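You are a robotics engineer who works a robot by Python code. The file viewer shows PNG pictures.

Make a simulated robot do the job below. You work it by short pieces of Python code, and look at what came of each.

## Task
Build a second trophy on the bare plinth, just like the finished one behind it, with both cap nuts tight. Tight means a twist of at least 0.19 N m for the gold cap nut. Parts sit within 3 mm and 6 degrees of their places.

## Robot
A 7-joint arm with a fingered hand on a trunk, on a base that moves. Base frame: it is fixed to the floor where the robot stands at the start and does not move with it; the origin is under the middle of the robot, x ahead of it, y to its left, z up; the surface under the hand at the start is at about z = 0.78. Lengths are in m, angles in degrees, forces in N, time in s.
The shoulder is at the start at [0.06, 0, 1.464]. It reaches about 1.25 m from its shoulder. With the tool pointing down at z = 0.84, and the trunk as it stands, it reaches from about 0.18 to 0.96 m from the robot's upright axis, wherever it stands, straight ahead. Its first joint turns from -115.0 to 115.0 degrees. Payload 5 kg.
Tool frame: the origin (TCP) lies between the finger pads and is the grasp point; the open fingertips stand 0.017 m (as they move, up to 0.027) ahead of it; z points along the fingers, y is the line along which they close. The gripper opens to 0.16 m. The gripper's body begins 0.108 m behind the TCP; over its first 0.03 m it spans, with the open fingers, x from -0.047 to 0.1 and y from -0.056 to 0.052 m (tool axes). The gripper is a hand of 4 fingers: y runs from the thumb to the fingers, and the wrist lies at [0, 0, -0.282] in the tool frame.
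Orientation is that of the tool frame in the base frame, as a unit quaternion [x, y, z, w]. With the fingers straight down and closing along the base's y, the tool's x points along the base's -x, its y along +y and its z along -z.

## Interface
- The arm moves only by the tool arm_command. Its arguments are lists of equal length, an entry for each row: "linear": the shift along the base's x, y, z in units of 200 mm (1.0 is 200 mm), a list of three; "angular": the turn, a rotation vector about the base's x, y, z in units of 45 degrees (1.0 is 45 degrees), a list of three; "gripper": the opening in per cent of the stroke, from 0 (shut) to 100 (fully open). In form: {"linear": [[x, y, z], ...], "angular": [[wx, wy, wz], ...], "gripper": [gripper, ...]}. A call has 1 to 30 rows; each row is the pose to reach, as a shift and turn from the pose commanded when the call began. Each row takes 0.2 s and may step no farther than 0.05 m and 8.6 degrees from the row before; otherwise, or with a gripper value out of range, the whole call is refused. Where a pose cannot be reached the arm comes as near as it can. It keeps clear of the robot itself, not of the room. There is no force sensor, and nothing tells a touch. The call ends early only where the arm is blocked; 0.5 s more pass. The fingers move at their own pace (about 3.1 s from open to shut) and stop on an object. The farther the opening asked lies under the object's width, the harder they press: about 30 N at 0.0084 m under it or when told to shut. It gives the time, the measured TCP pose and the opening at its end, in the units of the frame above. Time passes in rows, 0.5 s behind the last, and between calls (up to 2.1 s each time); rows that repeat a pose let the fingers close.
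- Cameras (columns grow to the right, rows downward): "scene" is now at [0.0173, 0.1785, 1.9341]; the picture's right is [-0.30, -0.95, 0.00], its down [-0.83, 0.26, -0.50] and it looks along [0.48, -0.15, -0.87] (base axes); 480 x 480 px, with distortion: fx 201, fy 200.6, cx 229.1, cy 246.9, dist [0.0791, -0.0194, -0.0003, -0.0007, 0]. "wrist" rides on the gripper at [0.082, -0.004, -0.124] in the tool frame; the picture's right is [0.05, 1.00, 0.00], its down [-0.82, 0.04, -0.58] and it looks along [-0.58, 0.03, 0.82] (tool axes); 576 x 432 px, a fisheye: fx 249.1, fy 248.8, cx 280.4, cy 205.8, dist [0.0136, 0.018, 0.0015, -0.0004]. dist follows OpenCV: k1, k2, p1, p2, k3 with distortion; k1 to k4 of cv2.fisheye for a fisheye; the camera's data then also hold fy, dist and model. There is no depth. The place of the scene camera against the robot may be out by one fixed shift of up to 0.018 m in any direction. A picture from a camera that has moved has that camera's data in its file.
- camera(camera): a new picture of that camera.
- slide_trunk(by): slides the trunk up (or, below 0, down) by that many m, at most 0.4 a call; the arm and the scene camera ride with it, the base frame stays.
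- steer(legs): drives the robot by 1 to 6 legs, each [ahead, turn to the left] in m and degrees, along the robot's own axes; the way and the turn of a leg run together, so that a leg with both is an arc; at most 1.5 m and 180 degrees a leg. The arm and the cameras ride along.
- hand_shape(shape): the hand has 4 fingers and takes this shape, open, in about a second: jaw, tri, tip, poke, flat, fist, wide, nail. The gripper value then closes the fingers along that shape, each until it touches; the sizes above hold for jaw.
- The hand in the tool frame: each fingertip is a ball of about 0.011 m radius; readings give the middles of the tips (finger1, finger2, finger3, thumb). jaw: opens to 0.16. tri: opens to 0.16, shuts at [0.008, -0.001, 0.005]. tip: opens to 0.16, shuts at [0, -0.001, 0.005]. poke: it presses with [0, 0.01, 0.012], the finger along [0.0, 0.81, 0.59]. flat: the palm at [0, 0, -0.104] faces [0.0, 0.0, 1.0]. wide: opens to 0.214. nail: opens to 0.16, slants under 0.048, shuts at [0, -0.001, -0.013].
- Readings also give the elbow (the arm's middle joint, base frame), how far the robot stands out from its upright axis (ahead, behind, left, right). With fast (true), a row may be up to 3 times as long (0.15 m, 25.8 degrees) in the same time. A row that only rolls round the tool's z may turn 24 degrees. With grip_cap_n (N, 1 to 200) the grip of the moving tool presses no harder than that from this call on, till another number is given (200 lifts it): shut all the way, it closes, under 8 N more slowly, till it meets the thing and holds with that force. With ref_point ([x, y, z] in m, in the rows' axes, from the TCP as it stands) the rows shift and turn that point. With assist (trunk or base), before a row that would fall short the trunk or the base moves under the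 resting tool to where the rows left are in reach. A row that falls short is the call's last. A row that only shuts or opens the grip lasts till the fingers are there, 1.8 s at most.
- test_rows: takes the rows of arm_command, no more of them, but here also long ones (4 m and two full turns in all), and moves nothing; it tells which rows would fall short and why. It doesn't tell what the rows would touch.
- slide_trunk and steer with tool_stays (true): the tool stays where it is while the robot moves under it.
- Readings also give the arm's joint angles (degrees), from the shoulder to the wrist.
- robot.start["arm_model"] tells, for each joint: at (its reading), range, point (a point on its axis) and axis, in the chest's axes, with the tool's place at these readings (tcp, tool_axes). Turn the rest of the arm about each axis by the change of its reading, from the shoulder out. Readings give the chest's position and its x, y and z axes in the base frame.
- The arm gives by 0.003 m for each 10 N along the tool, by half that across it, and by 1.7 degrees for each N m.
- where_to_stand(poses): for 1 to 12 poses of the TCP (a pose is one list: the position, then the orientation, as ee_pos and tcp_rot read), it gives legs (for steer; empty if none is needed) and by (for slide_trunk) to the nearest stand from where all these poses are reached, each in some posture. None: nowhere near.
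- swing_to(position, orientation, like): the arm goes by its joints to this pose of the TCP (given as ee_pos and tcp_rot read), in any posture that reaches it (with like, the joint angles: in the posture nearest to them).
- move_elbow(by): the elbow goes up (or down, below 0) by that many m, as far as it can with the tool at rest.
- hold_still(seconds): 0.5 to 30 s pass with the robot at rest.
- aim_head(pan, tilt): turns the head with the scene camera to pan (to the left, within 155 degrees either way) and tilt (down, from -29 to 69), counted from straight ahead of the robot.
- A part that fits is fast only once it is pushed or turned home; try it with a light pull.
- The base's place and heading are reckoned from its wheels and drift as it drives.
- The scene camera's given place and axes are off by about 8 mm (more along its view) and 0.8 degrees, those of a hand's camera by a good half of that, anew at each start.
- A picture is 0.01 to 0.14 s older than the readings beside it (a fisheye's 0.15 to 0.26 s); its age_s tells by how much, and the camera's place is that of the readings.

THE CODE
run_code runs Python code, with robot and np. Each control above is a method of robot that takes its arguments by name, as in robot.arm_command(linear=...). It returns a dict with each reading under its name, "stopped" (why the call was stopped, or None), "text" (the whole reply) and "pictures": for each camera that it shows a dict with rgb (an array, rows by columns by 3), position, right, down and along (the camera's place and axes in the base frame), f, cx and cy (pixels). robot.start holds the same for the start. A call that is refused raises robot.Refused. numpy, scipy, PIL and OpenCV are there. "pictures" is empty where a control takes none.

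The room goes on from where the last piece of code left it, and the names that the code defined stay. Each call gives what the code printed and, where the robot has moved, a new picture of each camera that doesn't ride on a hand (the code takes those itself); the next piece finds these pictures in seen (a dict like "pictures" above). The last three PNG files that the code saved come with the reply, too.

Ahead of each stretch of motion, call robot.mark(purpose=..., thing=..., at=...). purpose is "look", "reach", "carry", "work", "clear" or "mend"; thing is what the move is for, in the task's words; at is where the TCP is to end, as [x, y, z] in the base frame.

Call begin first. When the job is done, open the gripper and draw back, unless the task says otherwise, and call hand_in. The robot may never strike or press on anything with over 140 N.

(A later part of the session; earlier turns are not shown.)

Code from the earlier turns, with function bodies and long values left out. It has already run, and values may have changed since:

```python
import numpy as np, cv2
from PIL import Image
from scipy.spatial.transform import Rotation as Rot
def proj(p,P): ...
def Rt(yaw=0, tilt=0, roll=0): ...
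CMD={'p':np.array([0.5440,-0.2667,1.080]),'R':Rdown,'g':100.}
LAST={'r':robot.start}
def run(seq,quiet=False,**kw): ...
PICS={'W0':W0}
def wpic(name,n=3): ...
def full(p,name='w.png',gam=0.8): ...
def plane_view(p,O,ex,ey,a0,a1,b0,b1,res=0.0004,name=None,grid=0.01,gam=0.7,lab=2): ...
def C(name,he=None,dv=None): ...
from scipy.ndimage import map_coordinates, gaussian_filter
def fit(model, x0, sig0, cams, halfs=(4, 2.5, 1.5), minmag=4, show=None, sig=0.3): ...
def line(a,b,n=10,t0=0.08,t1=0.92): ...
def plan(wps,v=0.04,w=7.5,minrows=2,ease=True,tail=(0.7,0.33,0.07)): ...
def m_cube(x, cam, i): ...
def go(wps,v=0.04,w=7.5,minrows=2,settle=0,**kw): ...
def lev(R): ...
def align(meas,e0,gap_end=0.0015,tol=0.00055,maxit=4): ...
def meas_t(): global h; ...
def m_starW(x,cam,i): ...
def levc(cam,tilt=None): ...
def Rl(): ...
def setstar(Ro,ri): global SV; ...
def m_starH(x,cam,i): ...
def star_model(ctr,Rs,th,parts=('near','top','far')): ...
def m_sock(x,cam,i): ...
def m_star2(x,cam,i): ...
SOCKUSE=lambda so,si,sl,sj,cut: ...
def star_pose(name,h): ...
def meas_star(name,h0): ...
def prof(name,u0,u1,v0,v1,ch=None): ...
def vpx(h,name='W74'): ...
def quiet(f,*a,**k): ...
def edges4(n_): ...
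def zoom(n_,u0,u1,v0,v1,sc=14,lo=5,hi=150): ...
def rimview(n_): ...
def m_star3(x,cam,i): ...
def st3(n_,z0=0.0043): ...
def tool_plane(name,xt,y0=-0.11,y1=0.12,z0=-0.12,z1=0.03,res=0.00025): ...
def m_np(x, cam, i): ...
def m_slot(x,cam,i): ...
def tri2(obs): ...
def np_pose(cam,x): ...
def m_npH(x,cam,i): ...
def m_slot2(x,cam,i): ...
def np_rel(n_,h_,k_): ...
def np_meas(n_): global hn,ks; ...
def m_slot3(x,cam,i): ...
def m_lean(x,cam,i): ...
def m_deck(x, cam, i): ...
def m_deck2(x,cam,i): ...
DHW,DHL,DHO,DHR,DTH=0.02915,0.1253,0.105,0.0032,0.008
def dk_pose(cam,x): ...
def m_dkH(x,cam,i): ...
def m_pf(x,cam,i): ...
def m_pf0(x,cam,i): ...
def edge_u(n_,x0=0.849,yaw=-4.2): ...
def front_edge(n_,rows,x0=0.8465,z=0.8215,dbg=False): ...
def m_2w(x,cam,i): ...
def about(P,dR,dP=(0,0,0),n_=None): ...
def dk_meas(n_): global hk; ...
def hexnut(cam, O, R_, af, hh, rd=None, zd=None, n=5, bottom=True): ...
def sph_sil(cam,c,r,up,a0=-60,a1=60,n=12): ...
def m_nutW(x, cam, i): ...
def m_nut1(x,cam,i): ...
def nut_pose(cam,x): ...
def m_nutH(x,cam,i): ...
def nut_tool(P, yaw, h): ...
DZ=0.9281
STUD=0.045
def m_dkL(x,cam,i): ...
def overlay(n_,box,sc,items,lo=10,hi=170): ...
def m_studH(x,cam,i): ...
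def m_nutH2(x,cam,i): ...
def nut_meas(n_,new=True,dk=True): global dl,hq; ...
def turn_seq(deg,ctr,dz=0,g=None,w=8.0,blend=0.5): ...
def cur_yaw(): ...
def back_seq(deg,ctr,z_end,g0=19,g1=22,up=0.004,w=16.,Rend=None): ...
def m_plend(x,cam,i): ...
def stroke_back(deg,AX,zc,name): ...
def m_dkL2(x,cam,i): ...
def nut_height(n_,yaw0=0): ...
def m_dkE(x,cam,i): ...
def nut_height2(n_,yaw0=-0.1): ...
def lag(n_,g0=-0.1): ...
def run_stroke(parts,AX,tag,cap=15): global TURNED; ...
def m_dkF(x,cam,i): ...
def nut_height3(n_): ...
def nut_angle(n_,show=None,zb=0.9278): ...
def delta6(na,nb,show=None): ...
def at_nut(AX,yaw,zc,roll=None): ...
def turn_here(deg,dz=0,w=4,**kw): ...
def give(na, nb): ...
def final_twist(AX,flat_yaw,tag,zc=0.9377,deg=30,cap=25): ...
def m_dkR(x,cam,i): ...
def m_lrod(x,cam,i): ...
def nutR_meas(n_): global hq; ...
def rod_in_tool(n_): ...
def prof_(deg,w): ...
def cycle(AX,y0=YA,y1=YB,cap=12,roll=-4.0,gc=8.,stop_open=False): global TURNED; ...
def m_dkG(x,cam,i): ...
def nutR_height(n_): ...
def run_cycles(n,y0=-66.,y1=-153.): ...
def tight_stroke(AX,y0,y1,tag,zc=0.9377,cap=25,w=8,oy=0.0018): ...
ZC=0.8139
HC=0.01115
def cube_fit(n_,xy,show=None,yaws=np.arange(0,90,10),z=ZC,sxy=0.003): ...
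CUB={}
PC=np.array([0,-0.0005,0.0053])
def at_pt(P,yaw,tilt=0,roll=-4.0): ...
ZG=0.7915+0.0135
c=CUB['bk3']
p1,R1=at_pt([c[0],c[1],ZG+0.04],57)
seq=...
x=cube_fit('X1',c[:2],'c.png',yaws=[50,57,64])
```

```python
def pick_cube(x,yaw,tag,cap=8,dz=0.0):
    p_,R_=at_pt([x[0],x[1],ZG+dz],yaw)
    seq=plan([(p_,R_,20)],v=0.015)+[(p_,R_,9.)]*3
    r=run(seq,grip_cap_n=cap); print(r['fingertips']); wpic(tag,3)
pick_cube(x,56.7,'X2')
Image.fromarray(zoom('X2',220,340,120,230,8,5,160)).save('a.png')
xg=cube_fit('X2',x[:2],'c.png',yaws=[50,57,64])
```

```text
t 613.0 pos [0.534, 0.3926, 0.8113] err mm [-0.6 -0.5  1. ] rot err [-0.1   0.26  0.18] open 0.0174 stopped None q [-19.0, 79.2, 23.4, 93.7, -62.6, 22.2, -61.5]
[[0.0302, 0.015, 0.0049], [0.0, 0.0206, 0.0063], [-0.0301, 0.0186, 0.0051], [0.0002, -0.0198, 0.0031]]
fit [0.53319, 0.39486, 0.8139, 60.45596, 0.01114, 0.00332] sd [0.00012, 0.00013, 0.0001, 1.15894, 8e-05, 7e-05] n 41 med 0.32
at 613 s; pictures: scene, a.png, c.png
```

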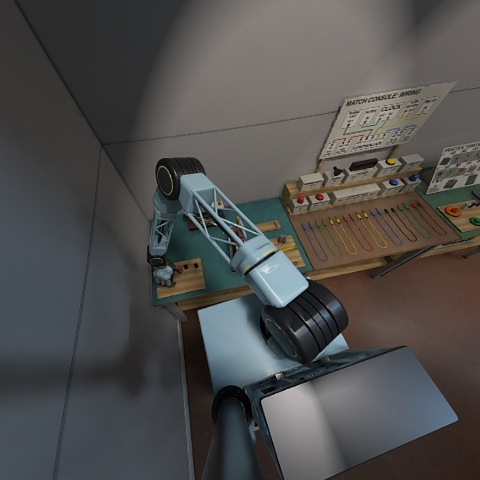

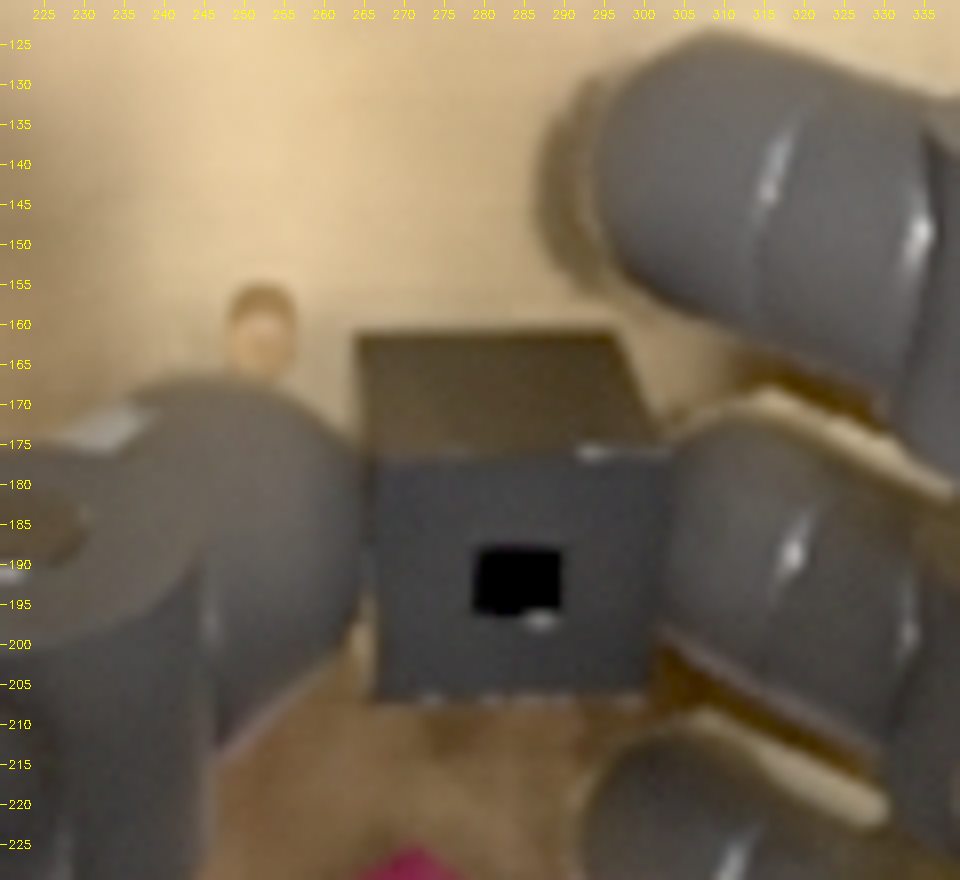

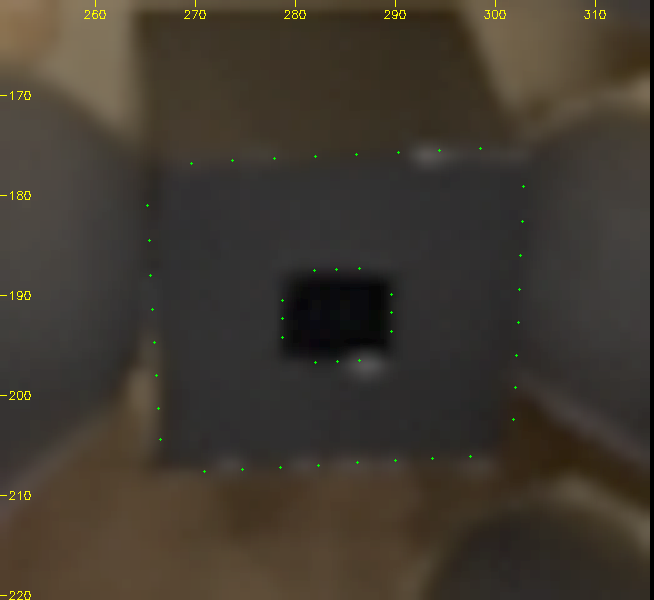

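```python
ROD=np.array([0.909,0.0408]); RTOP=1.0325; DYAW=-3.1
robot.mark(purpose='carry',thing='black cube',at=[0.909,0.041,DZ+0.019])
p_,R_=at_pt([ROD[0],ROD[1],RTOP+0.0145+0.024],90+DYAW)
go([(CMD['p']+[0,0,0.03],None,None),((0.66,0.28,0.99),Rt(68,0,-4),None),((0.84,0.10,1.085),Rt(82,0,-4),None),(p_,R_,None)],v=[0.02,0.045,0.045,0.035],settle=2)
wpic('X3',4); full(PICS['X3'],'a.png'); Image.fromarray(zoom('X3',230,330,70,220,7,5,200)).save('b.png'); print(LAST['r']['fingertips'],LAST['r']['stands out'] if 'stands out' in LAST['r'] else '')
```

```text
t 617.5 pos [0.9074, 0.0414, 1.077] err mm [-1.5  0.6  0.7] rot err [ 0.05  0.05 -0.15] open 0.0156 stopped None q [18.1, 76.0, 46.5, 60.5, -50.1, 65.9, -150.5]
[[0.0302, 0.015, 0.0049], [0.0, 0.0206, 0.0063], [-0.0301, 0.0186, 0.0051], [0.0004, -0.0206, 0.0047]] [0.991, 0.31, 0.35, 0.35]
at 618 s; pictures: scene, a.png, b.png
```

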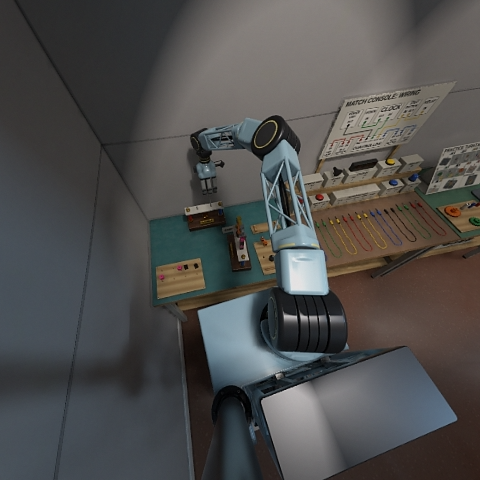

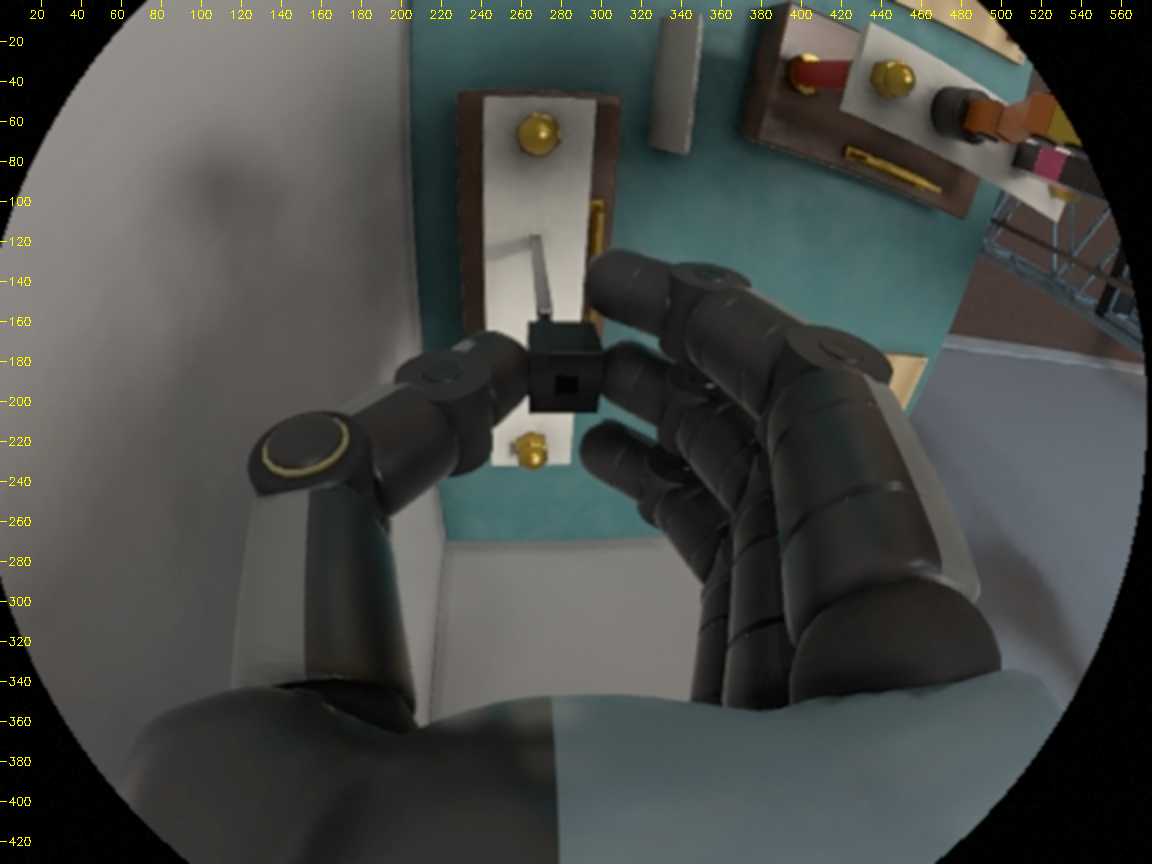

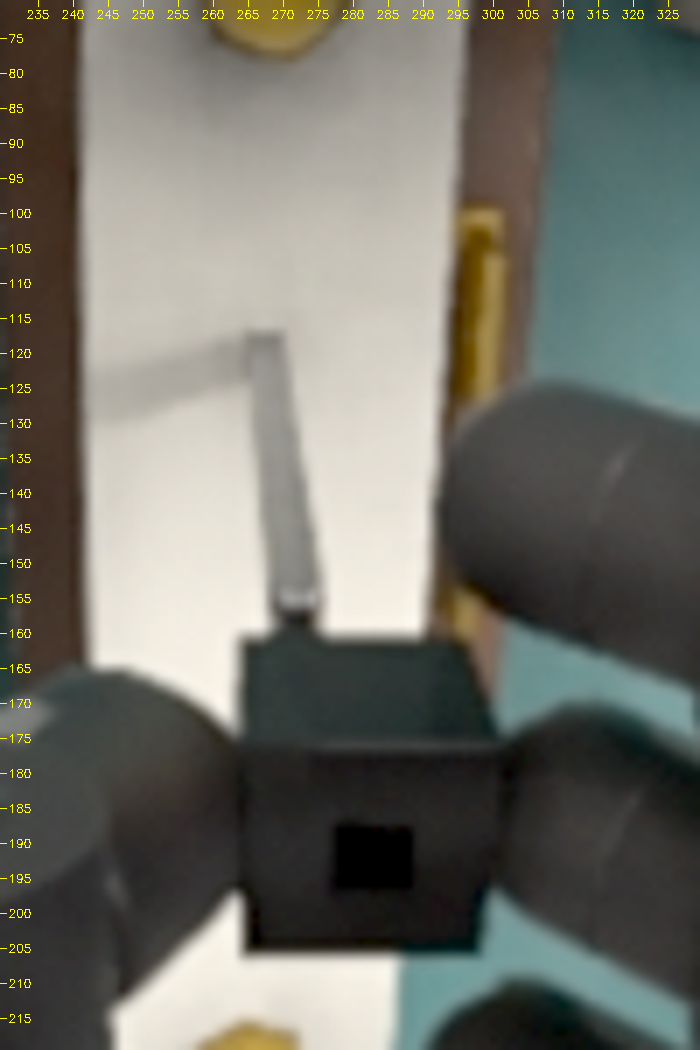

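```python
HH=0.0033; HCc=0.0111
def m_hcube(x,cam,i):
    # x: centre xyz (base), rotvec deg (base) applied on HB
    Rb=Rot.from_rotvec(np.radians(x[3:6]))*HB; c=np.array(x[:3]); h=HCc; P=lambda a,b,z:c+Rb.apply([a,b,z])
    # local x toward the camera
    out=[line(P(h,-h,h),P(h,h,h),8,.1,.9),line(P(-h,-h,h),P(-h,h,h),8,.1,.9),line(P(h,-h,-h),P(h,h,-h),8,.1,.9),
         line(P(h,-h,-h),P(h,-h,h),6,.1,.75),line(P(h,h,-h),P(h,h,h),6,.1,.75),
         line(P(-h,-h,h),P(h,-h,h),3,.05,.2),line(P(-h,h,h),P(h,h,h),3,.05,.2)]
    q=HH; hs=[P(a*q,b*q,h) for a,b in ((1,1),(-1,1),(-1,-1),(1,-1))]
    return out+[line(hs[k],hs[(k+1)%4],4,.25,.75) for k in range(4)]
def held_cube(n_,ct,show=None,sz=0.0005):
    global HB
    cam=C(n_); ex=cam['Rtool'].apply([1,0,0]); HB=Rot.from_euler('z',np.arctan2(ex[1],ex[0])); c0=cam['ttool']+cam['Rtool'].apply(ct)
    x=quiet(fit,m_hcube,np.r_[c0,0,0,0],[.002,.002,sz,4,4,4],[cam],halfs=(3.5,2,1.3),minmag=2,show=show)
    Rb=Rot.from_rotvec(np.radians(x[3:6]))*HB; t=cam['Rtool'].inv().apply(x[:3]-cam['ttool']); up=Rb.apply([0,0,1]); e=Rb.apply([1,0,0]); bot=x[:3]-up*HCc
    print(n_,'cube ctr',np.round(x[:3],4),'in tool',np.round(t*1000,2),'bottom',np.round(bot,4),'lean x,y deg',np.round(np.degrees(up[:2]),1),'yaw %.1f'%((np.degrees(np.arctan2(e[1],e[0]))+45)%90-45))
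    return dict(c=x[:3],R=Rb,t=t,bot=bot,up=up,yaw=(np.degrees(np.arctan2(e[1],e[0]))+45)%90-45)
cam=C('X2'); ct2=cam['Rtool'].inv().apply(np.array([xg[0],xg[1],ZC-HCc])-cam['ttool']); print(ct2)
h2=held_cube('X2',ct2,sz=0.0001); h3=held_cube('X3',h2['t'],'c.png',sz=0.0003)
def m_rod2(x,cam,i):
    # x: x,y,yaw ; camera at -y side
    Rb=Rot.from_euler('z',x[2],degrees=True); q=0.003; P=lambda a,b,z:np.array([x[0],x[1],0])+Rb.apply([a,b,z])
    loc=Rb.inv().apply(cam['position']-np.array([x[0],x[1],0])); out=[]
    for s in (1,-1):
        b=q if s*loc[0]>q else -q
        out.append(line(P(s*q,b,RZ0+0.002),P(s*q,b,RZ1),14))
    out.append(line(P(-q,-q,RZ0),P(q,-q,RZ0),5,.25,.75)); return out
def m_deck(x,cam,i):
    # x: rod xy, yaw ; deck top edges near the right end
    Rb=Rot.from_euler('z',x[2],degrees=True); P=lambda a,b:np.array([x[0],x[1],DZ])+Rb.apply([a,b,0]); e=-DEND
    return [line(P(DHW,e),P(DHW,0.02),16,.05,.95),line(P(-DHW,e),P(-DHW,-0.02),10,.05,.9),line(P(-DHW,e),P(DHW,e),10,.1,.9)]
print(DHW,DHL,DHO,STUD,DZ)
RZ0=DZ; RZ1=1.025
xr=fit(m_rod2,[ROD[0],ROD[1],DYAW],[.003,.003,.1],[C('X3')],halfs=(3,2,1.2),minmag=2,show='a.png')
DEND=DHL-0.045
xd=fit(m_deck,[ROD[0],ROD[1],DYAW],[.003,.003,2],[C('X3')],halfs=(3,2,1.2),minmag=2,show='b.png')
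```

```text
[-0.0013  0.0017  0.0082]
X2 cube ctr [0.5339 0.3948 0.8028] in tool [-1.65  1.01  8.18] bottom [0.5345 0.3945 0.7917] lean x,y deg [-2.8  1.3] yaw -31.9
X3 cube ctr [0.9068 0.0429 1.0684] in tool [-1.54  0.29  8.3 ] bottom [0.9073 0.0427 1.0573] lean x,y deg [-2.3  0.7] yaw -4.7
0.02915 0.1253 0.105 0.045 0.9281
fit [0.91035, 0.04109, -3.09394] sd [0.00012, 0.00027, 0.09992] n 33 med 0.15
fit [0.91059, 0.04096, -3.21735] sd [0.0002, 0.00021, 0.24322] n 36 med 0.09
at 618 s; pictures: c.png, a.png, b.png
```

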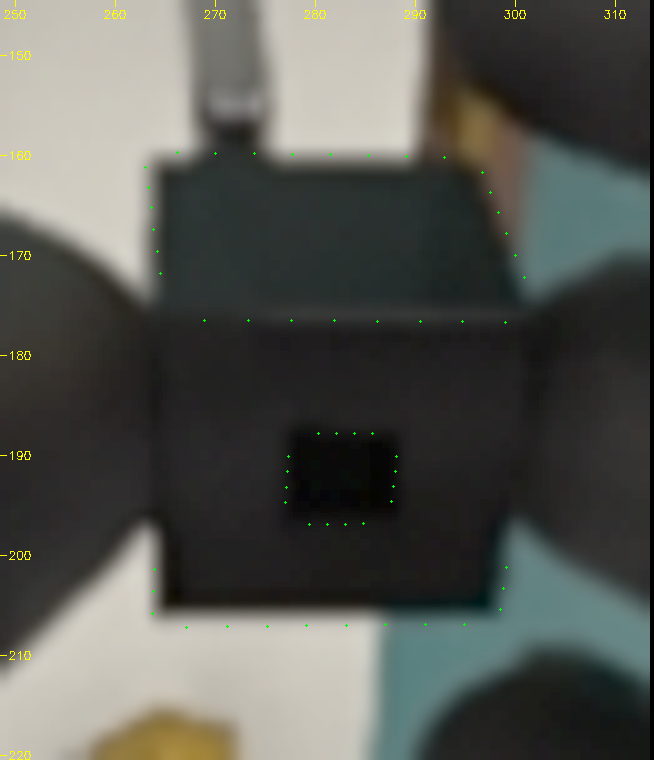

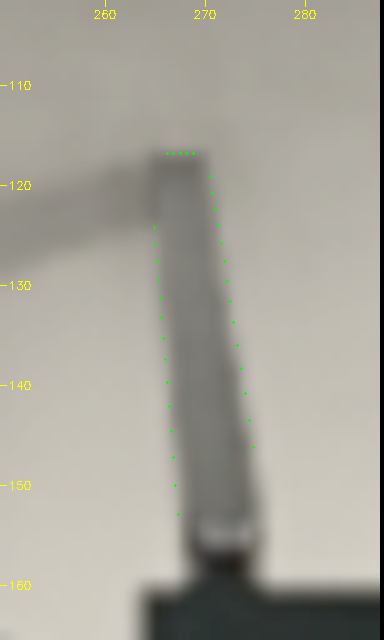

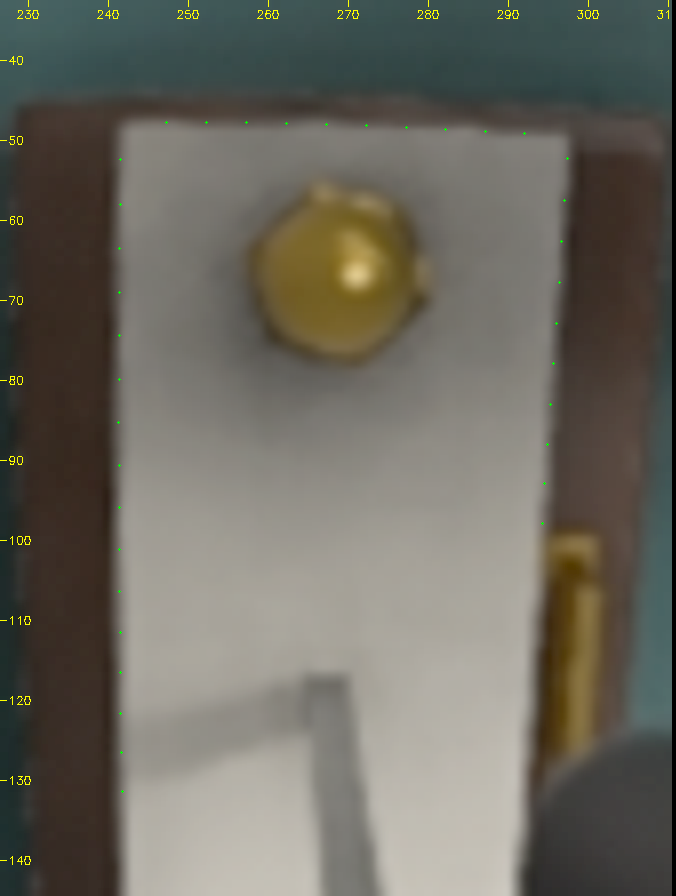

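```python
def align_cube(n_,h,rod,gap,kr=1.0,yaw=None):
    yaw=DYAW if yaw is None else yaw
    dR=Rot.from_rotvec(kr*np.r_[np.cross(h['up'],[0,0,1])[:2],np.radians(yaw-h['yaw'])])
    return about(h['bot'],dR,np.r_[rod[:2],RTOP+gap]-h['bot'],n_)
DYAW=-3.15
p_,R_=align_cube('X3',h3,(0.9104,0.0410),0.003)
go([(p_,R_,None)],v=0.01,settle=2); wpic('X4',4)
h4=held_cube('X4',h3['t'],'c.png',sz=0.0003); RZ1=1.005
xr=fit(m_rod2,[0.9104,0.041,DYAW],[.003,.003,.1],[C('X4')],halfs=(3,2,1.2),minmag=2)
xd=fit(m_deck,[0.9104,0.041,DYAW],[.003,.003,2],[C('X4')],halfs=(3,2,1.2),minmag=2)
Image.fromarray(zoom('X4',230,330,90,220,7,5,200)).save('b.png')
```

```text
t 618.9 pos [0.9132, 0.0384, 1.0558] err mm [ 0.4 -0.5  1.3] rot err [ 0.33 -0.16  0.18] open 0.0157 stopped None q [16.8, 79.4, 46.6, 54.9, -49.3, 68.7, -155.2]
X4 cube ctr [0.9113 0.0404 1.0468] in tool [-1.44  0.33  8.38] bottom [0.911  0.0408 1.0357] lean x,y deg [ 1.6 -1.9] yaw -0.8
fit [0.91103, 0.04073, -3.14601] sd [0.00012, 0.00025, 0.09994] n 33 med 0.11
fit [0.91097, 0.04078, -3.11276] sd [0.00019, 0.00017, 0.22398] n 36 med 0.09
at 619 s; pictures: scene, c.png, b.png
```

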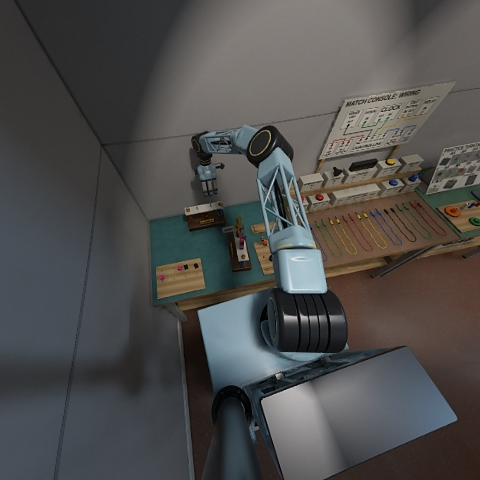

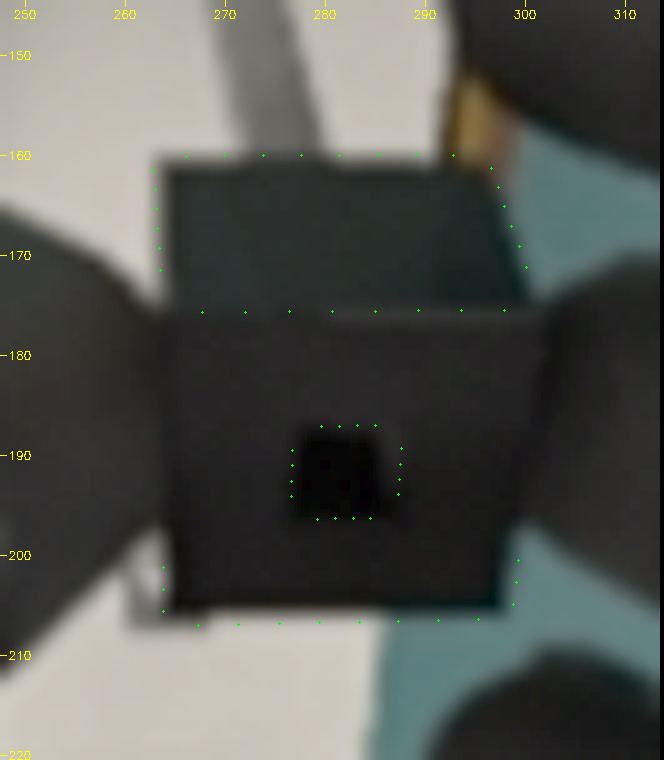

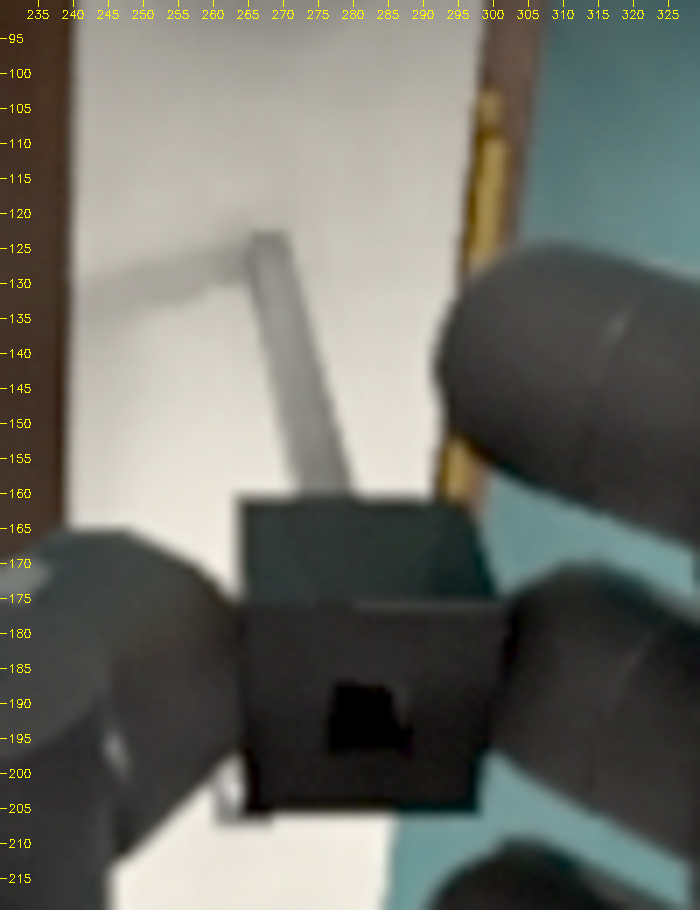

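```python
p_,R_=align_cube('X4',h4,(0.9110,0.04075),-0.008,kr=0.5)
go([(p_,R_,None)],v=0.003,settle=1); wpic('X5',3)
h5=held_cube('X5',h4['t'],None,sz=0.0006); RZ1=0.995
xr=fit(m_rod2,[0.911,0.041,DYAW],[.003,.003,.1],[C('X5')],halfs=(3,2,1.2),minmag=2)
Image.fromarray(np.hstack([zoom(n_,230,330,90,220,7,5,200) for n_ in ('X4','X5')])).save('b.png')
```

```text
t 620.5 pos [0.9126, 0.0381, 1.0441] err mm [ 0.1 -1.   0.8] rot err [-0.24 -0.    0.29] open 0.0155 stopped None q [16.6, 79.7, 46.4, 55.6, -51.0, 67.8, -152.8]
X5 cube ctr [0.9099 0.0414 1.0357] in tool [-2.71  1.6   8.4 ] bottom [0.9096 0.0423 1.0246] lean x,y deg [ 1.3 -5. ] yaw -2.8
fit [0.90967, 0.04045, -3.14699] sd [0.00012, 0.00025, 0.09993] n 33 med 0.09
at 620 s; pictures: scene, b.png
```

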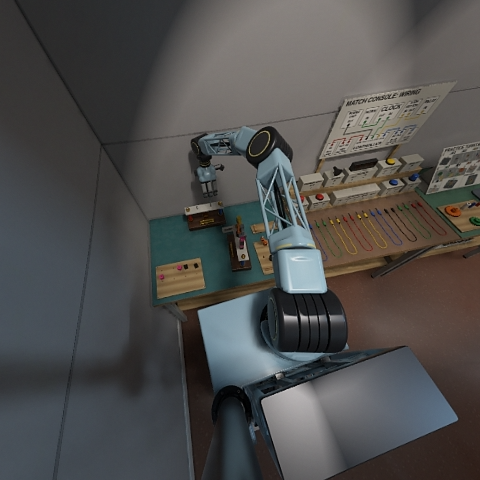

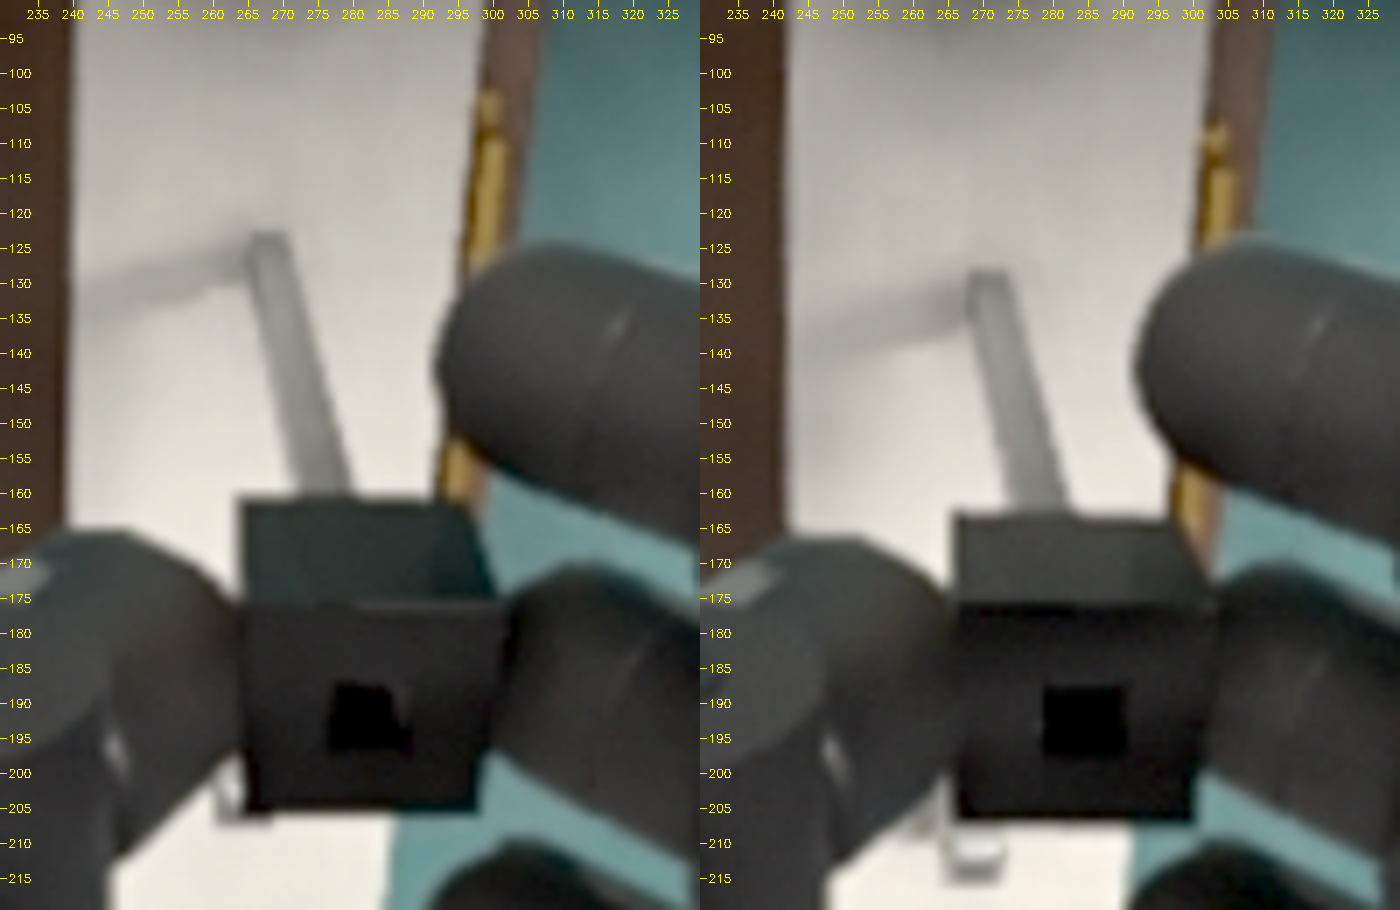

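```python
p_=CMD['p']+[-0.0011,0.0014,0]
go([(p_+[0,0,-0.012],None,None),(p_+[0,0,-0.0962],None,None)],v=[0.006,0.014],settle=1); wpic('X6',3)
h6=held_cube('X6',h4['t'],None,sz=0.0008)
Image.fromarray(np.hstack([zoom(n_,220,340,110,260,6,5,200) for n_ in ('X5','X6')])).save('b.png'); print(LAST['r']['fingertips'])
```

```text
t 622.9 pos [0.9113, 0.0403, 0.9481] err mm [-0.1 -0.2  1. ] rot err [-0.24 -0.01  0.37] open 0.0141 stopped None q [14.1, 87.2, 43.6, 49.8, -51.6, 63.8, -154.6]
X6 cube ctr [0.9099 0.0434 0.9383] in tool [-2.94  0.52  9.01] bottom [0.9095 0.0434 0.9272] lean x,y deg [2.  0.2] yaw -2.5
[[0.0297, 0.0159, 0.0062], [0.0001, 0.0184, 0.0069], [-0.03, 0.0196, 0.0057], [0.0, -0.0198, 0.005]]
at 623 s; pictures: scene, b.png
```

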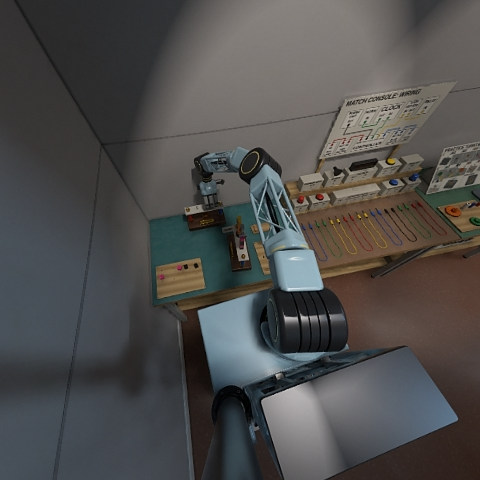

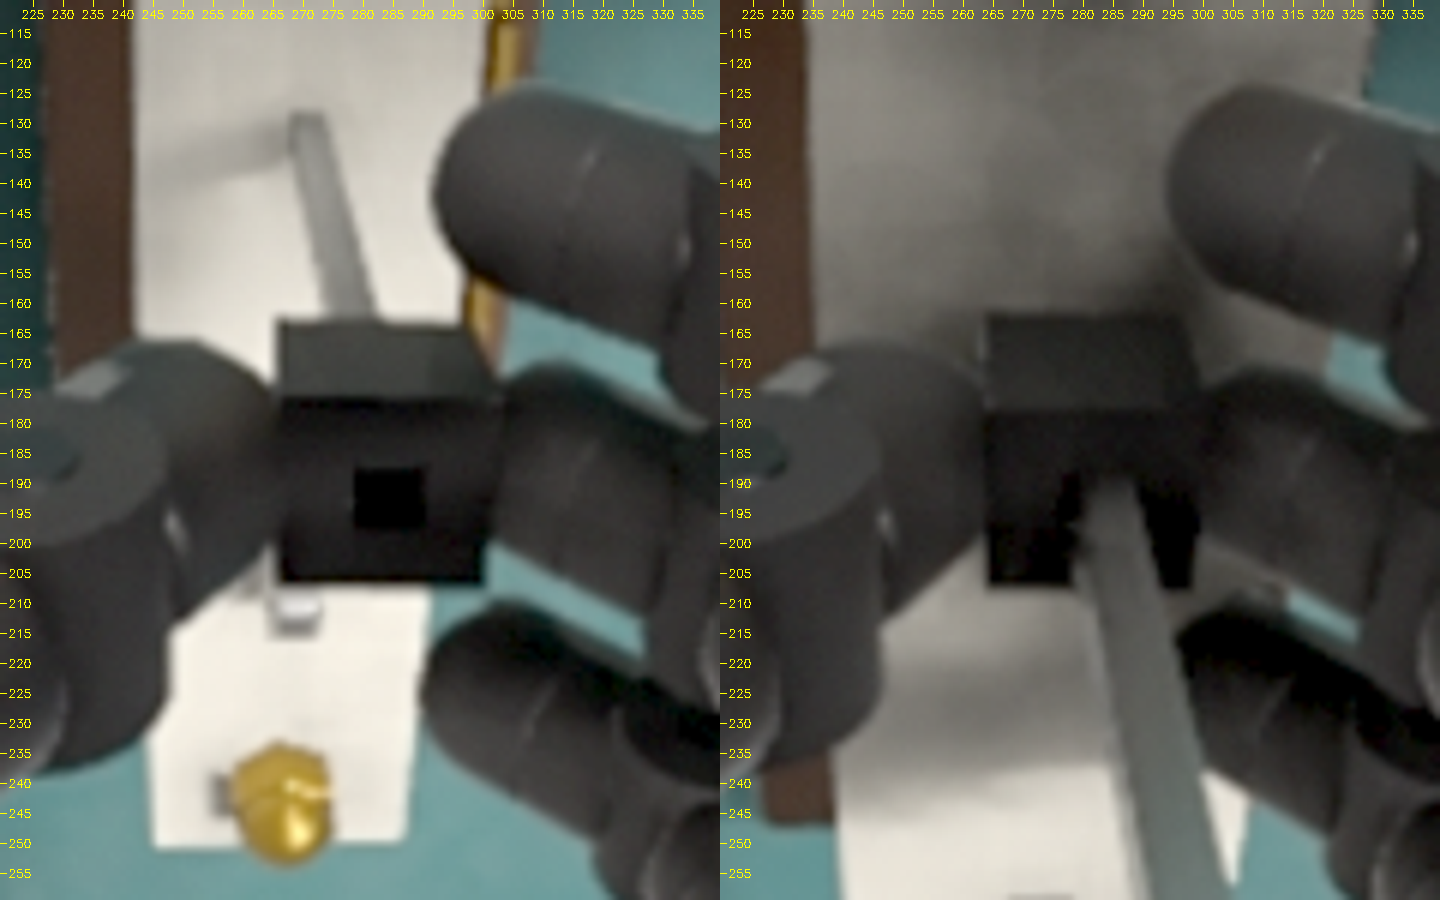

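```python
def leave_rod(thing):
    robot.mark(purpose='clear',thing=thing,at=[0.90,0.045,1.075])
    p0=CMD['p'].copy(); seq=[(p0,CMD['R'],19.)]*2; CMDs=dict(CMD); CMD['g']=19.
    seq+=plan([(np.r_[p0[:2],1.056],None,21),((0.895,0.05,1.078),Rt(85,0,-4),22)],v=[0.035,0.03]); CMD.update(CMDs); return run(seq)
x=cube_fit('X1',CUB['pk1'][:2],None,yaws=[60,67,74]); xb=cube_fit('X1',CUB['bk2'][:2],None,yaws=[-4,3,10]); xp=cube_fit('X1',CUB['pk2'][:2],None,yaws=[2,9,16])
leave_rod('black cube'); wpic('X7',2)
robot.mark(purpose='reach',thing='pink cube',at=[float(x[0]),float(x[1]),ZG+0.005])
p1,R1=at_pt([x[0],x[1],ZG+0.04],67.3)
go([((0.82,0.12,1.075),Rt(81,0,-4),22),((0.66,0.28,0.95),Rt(71,0,-4),22),(p1,R1,22)],v=0.045,settle=1)
wpic('X8',3); x=cube_fit('X8',x[:2],'c.png',yaws=[60,67,74]); full(PICS['X8'],'b.png'); Image.fromarray(zoom('X7',220,340,40,200,6,5,200)).save('a.png')
```

```text
fit [0.59837, 0.32918, 0.8139, 67.42026, 0.01109, 0.00332] sd [0.00011, 9e-05, 0.0001, 0.77705, 6e-05, 8e-05] n 44 med 0.08
fit [0.59288, 0.29018, 0.81389, 3.06101, 0.01101, 0.00332] sd [0.00013, 0.0001, 0.0001, 0.85328, 6e-05, 9e-05] n 40 med 0.11
fit [0.57108, 0.44033, 0.8139, 9.64798, 0.01118, 0.00335] sd [0.00013, 0.00016, 0.0001, 1.20342, 8e-05, 8e-05] n 44 med 0.13
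t 626.2 pos [0.897, 0.0493, 1.0789] err mm [ 2.  -0.7  0.9] rot err [-0.16  0.23  0.14] open 0.0345 stopped None q [18.3, 74.7, 46.3, 63.4, -50.2, 65.0, -147.0]
t 629.4 pos [0.599, 0.3276, 0.8513] err mm [ 0.8 -1.6  1. ] rot err [0.05 0.12 0.18] open 0.0345 stopped None q [-7.3, 77.3, 29.1, 94.1, -63.6, 29.1, -81.1]
fit [0.59626, 0.33147, 0.8139, 68.089, 0.01122, 0.00332] sd [0.0001, 0.00011, 0.0001, 0.82858, 6e-05, 8e-05] n 44 med 0.11
at 629 s; pictures: scene, c.png, b.png, a.png
```

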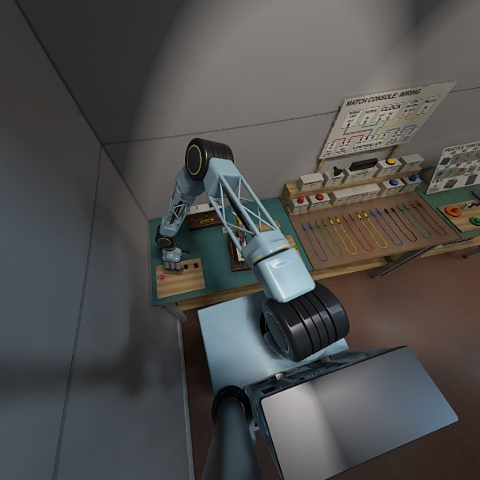

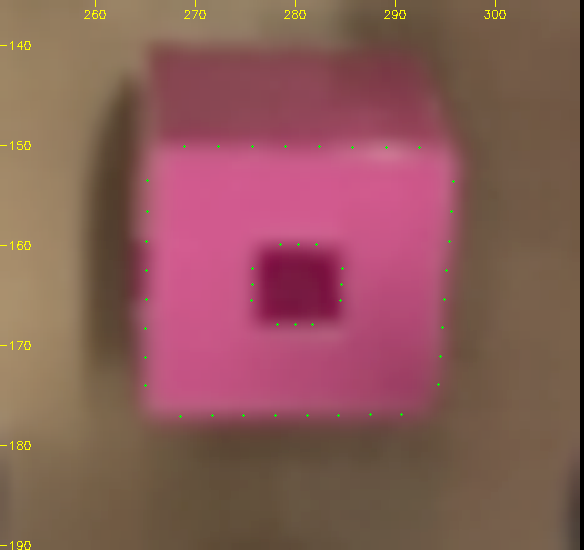

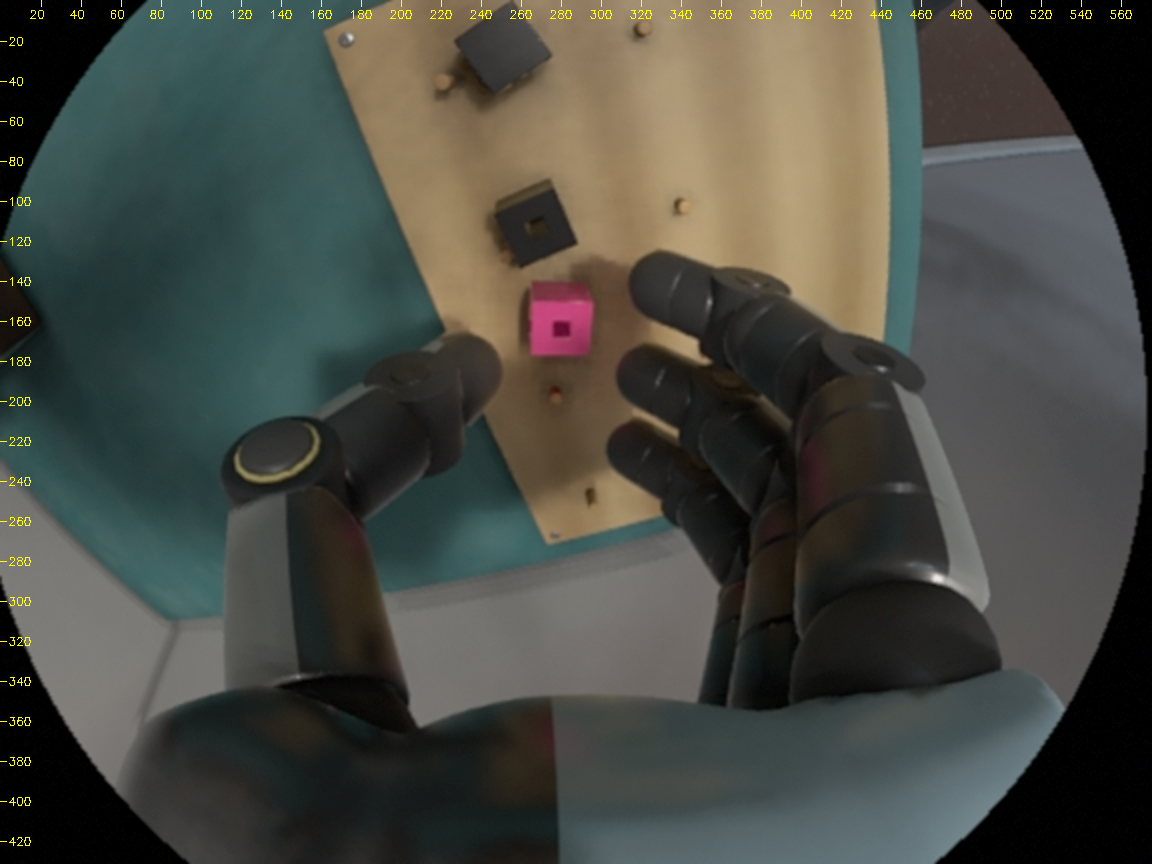

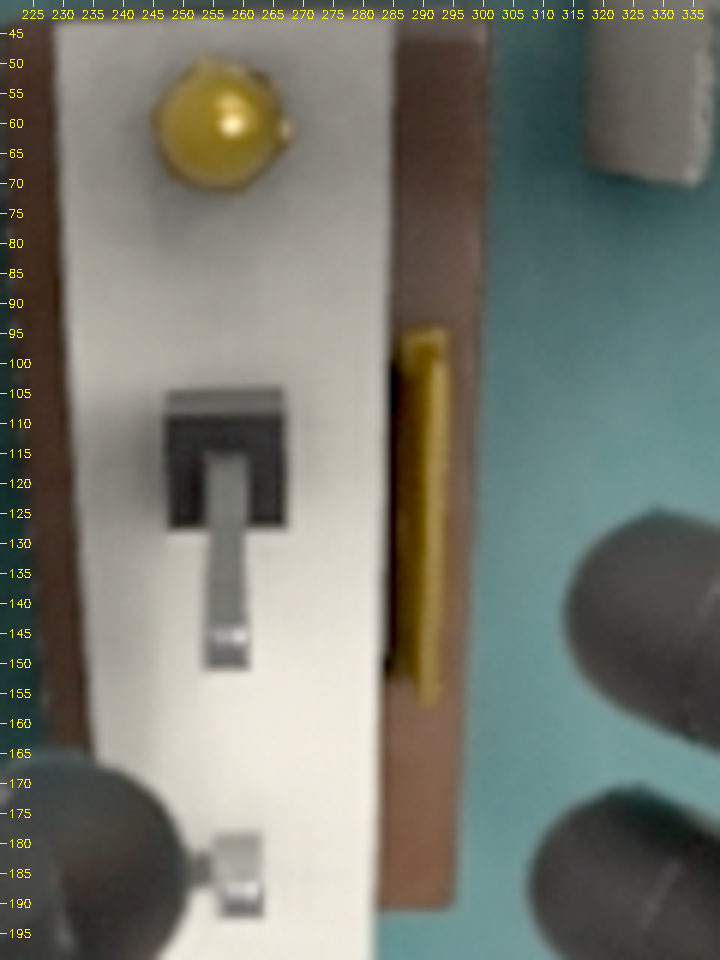

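```python
wpic('X8b',3); print(np.round(C('X8')['ttool'],4),np.round(C('X8b')['ttool'],4)); x=cube_fit('X8b',x[:2],None,yaws=[60,67,74]); xb2=cube_fit('X8b',xb[:2],None,yaws=[-4,3,10]); x1=cube_fit('X8b',(0.581,0.2305),'c.png',yaws=[6,13,20])
```

```text
[0.5983 0.3283 0.8511] [0.5983 0.3283 0.8511]
fit [0.59626, 0.33148, 0.8139, 67.92056, 0.01121, 0.00332] sd [0.0001, 0.00011, 0.0001, 0.8349, 6e-05, 8e-05] n 44 med 0.11
fit [0.59112, 0.29239, 0.81389, 2.84993, 0.01104, 0.00337] sd [9e-05, 0.0001, 0.0001, 0.72696, 6e-05, 8e-05] n 43 med 0.15
fit [0.57932, 0.23195, 0.81389, 14.04819, 0.01104, 0.00334] sd [9e-05, 0.0001, 0.0001, 0.70052, 6e-05, 0.0001] n 33 med 0.14
at 629 s; pictures: c.png
```

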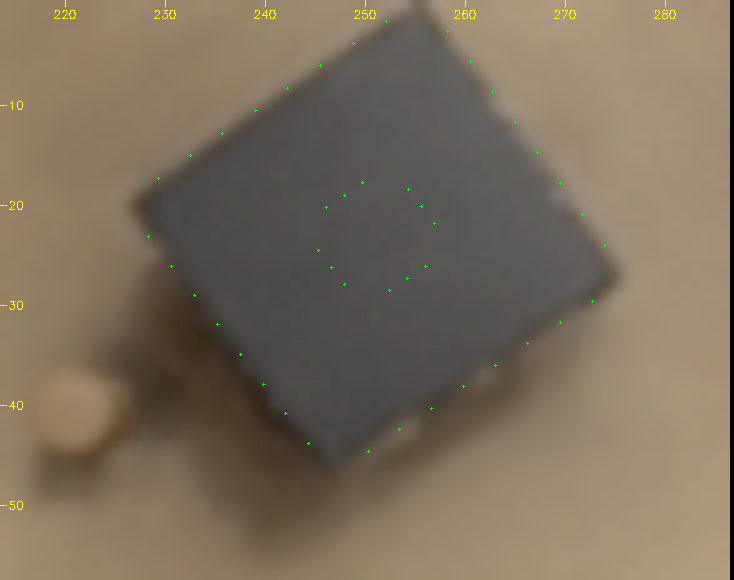

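```python
def pick_cube(x,yaw,tag,n_,cap=8,dz=0.0):
    p_,R_=at_pt([x[0],x[1],ZG+dz],yaw); e=CMD['p']-C(n_)['ttool']; p_=p_+0.6*e*[1,1,0]
    seq=plan([(p_,R_,20)],v=0.015)+[(p_,R_,9.)]*3
    r=run(seq,grip_cap_n=cap); print(r['fingertips']); wpic(tag,3)
    cam=C(tag); xg=quiet(cube_fit,tag,x[:2],None,yaws=[yaw]); ct=cam['Rtool'].inv().apply(np.array([xg[0],xg[1],ZC-HCc])-cam['ttool'])
    return held_cube(tag,ct,sz=0.0001)
h=pick_cube(x,67.6,'X9','X8b')
Image.fromarray(zoom('X9',220,340,90,230,7,5,200)).save('a.png')
def to_rod(thing,ztop,h,tag,gap=0.022):
    robot.mark(purpose='carry',thing=thing,at=[0.911,0.040,ztop+0.019])
    R_=Rt(90+DYAW,0,-3); p_=np.array([ROD[0],ROD[1],RTOP+gap+HCc])-R_.apply(h['t']*[1,0.3,1]); y0=cur_yaw()
    go([(CMD['p']+[0,0,0.03],None,None),((0.69,0.25,0.99),Rt(y0+0.4*(87-y0),0,-4),None),((0.84,0.10,1.08),Rt(y0+0.85*(87-y0),0,-3.5),None),(p_,R_,None)],v=[0.02,0.045,0.045,0.035],settle=2)
    wpic(tag,4); return held_cube(tag,h['t']*[1,0.3,1],'c.png',sz=0.0003)
ROD=np.array([0.9105,0.0422])
if 0.012<LAST['r']['opening']<0.022:
    h10=to_rod('pink cube',DZ+0.0223,h,'X10')
    RZ0=DZ+0.0223; RZ1=1.025
    xr=fit(m_rod2,[0.9104,0.041,DYAW],[.003,.003,.1],[C('X10')],halfs=(3,2,1.2),minmag=2)
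    xd=fit(m_deck,[0.9104,0.041,DYAW],[.003,.003,2],[C('X10')],halfs=(3,2,1.2),minmag=2)
    Image.fromarray(zoom('X10',230,330,90,220,7,5,200)).save('b.png')
```

```text
t 632.1 pos [0.5967, 0.331, 0.8114] err mm [ 0.6 -1.1  1.1] rot err [ 0.05  0.12 -0.12] open 0.0167 stopped None q [-8.9, 81.2, 27.6, 90.8, -64.3, 27.7, -80.9]
[[0.0297, 0.014, 0.0054], [-0.0001, 0.0211, 0.0071], [-0.0307, 0.0152, 0.0055], [0.0006, -0.019, 0.0026]]
X9 cube ctr [0.594  0.333  0.8028] in tool [-0.46  1.91  8.24] bottom [0.5943 0.3331 0.7917] lean x,y deg [-1.8 -0.4] yaw -21.9
t 636.0 pos [0.9124, 0.0414, 1.0756] err mm [ 0.9 -0.3  1.8] rot err [ 0.24  0.07 -0.02] open 0.0142 stopped None q [18.2, 76.3, 46.9, 60.3, -50.9, 65.3, -150.4]
X10 cube ctr [0.9115 0.0432 1.0662] in tool [-1.37 -0.69  8.16] bottom [0.9117 0.044  1.0552] lean x,y deg [-0.8 -4.1] yaw -2.1
fit [0.90978, 0.04227, -3.14563] sd [0.00012, 0.00034, 0.09993] n 33 med 0.20
fit [0.91029, 0.04135, -3.03786] sd [0.00021, 0.00019, 0.2415] n 36 med 0.13
at 636 s; pictures: scene, a.png, c.png, b.png
```

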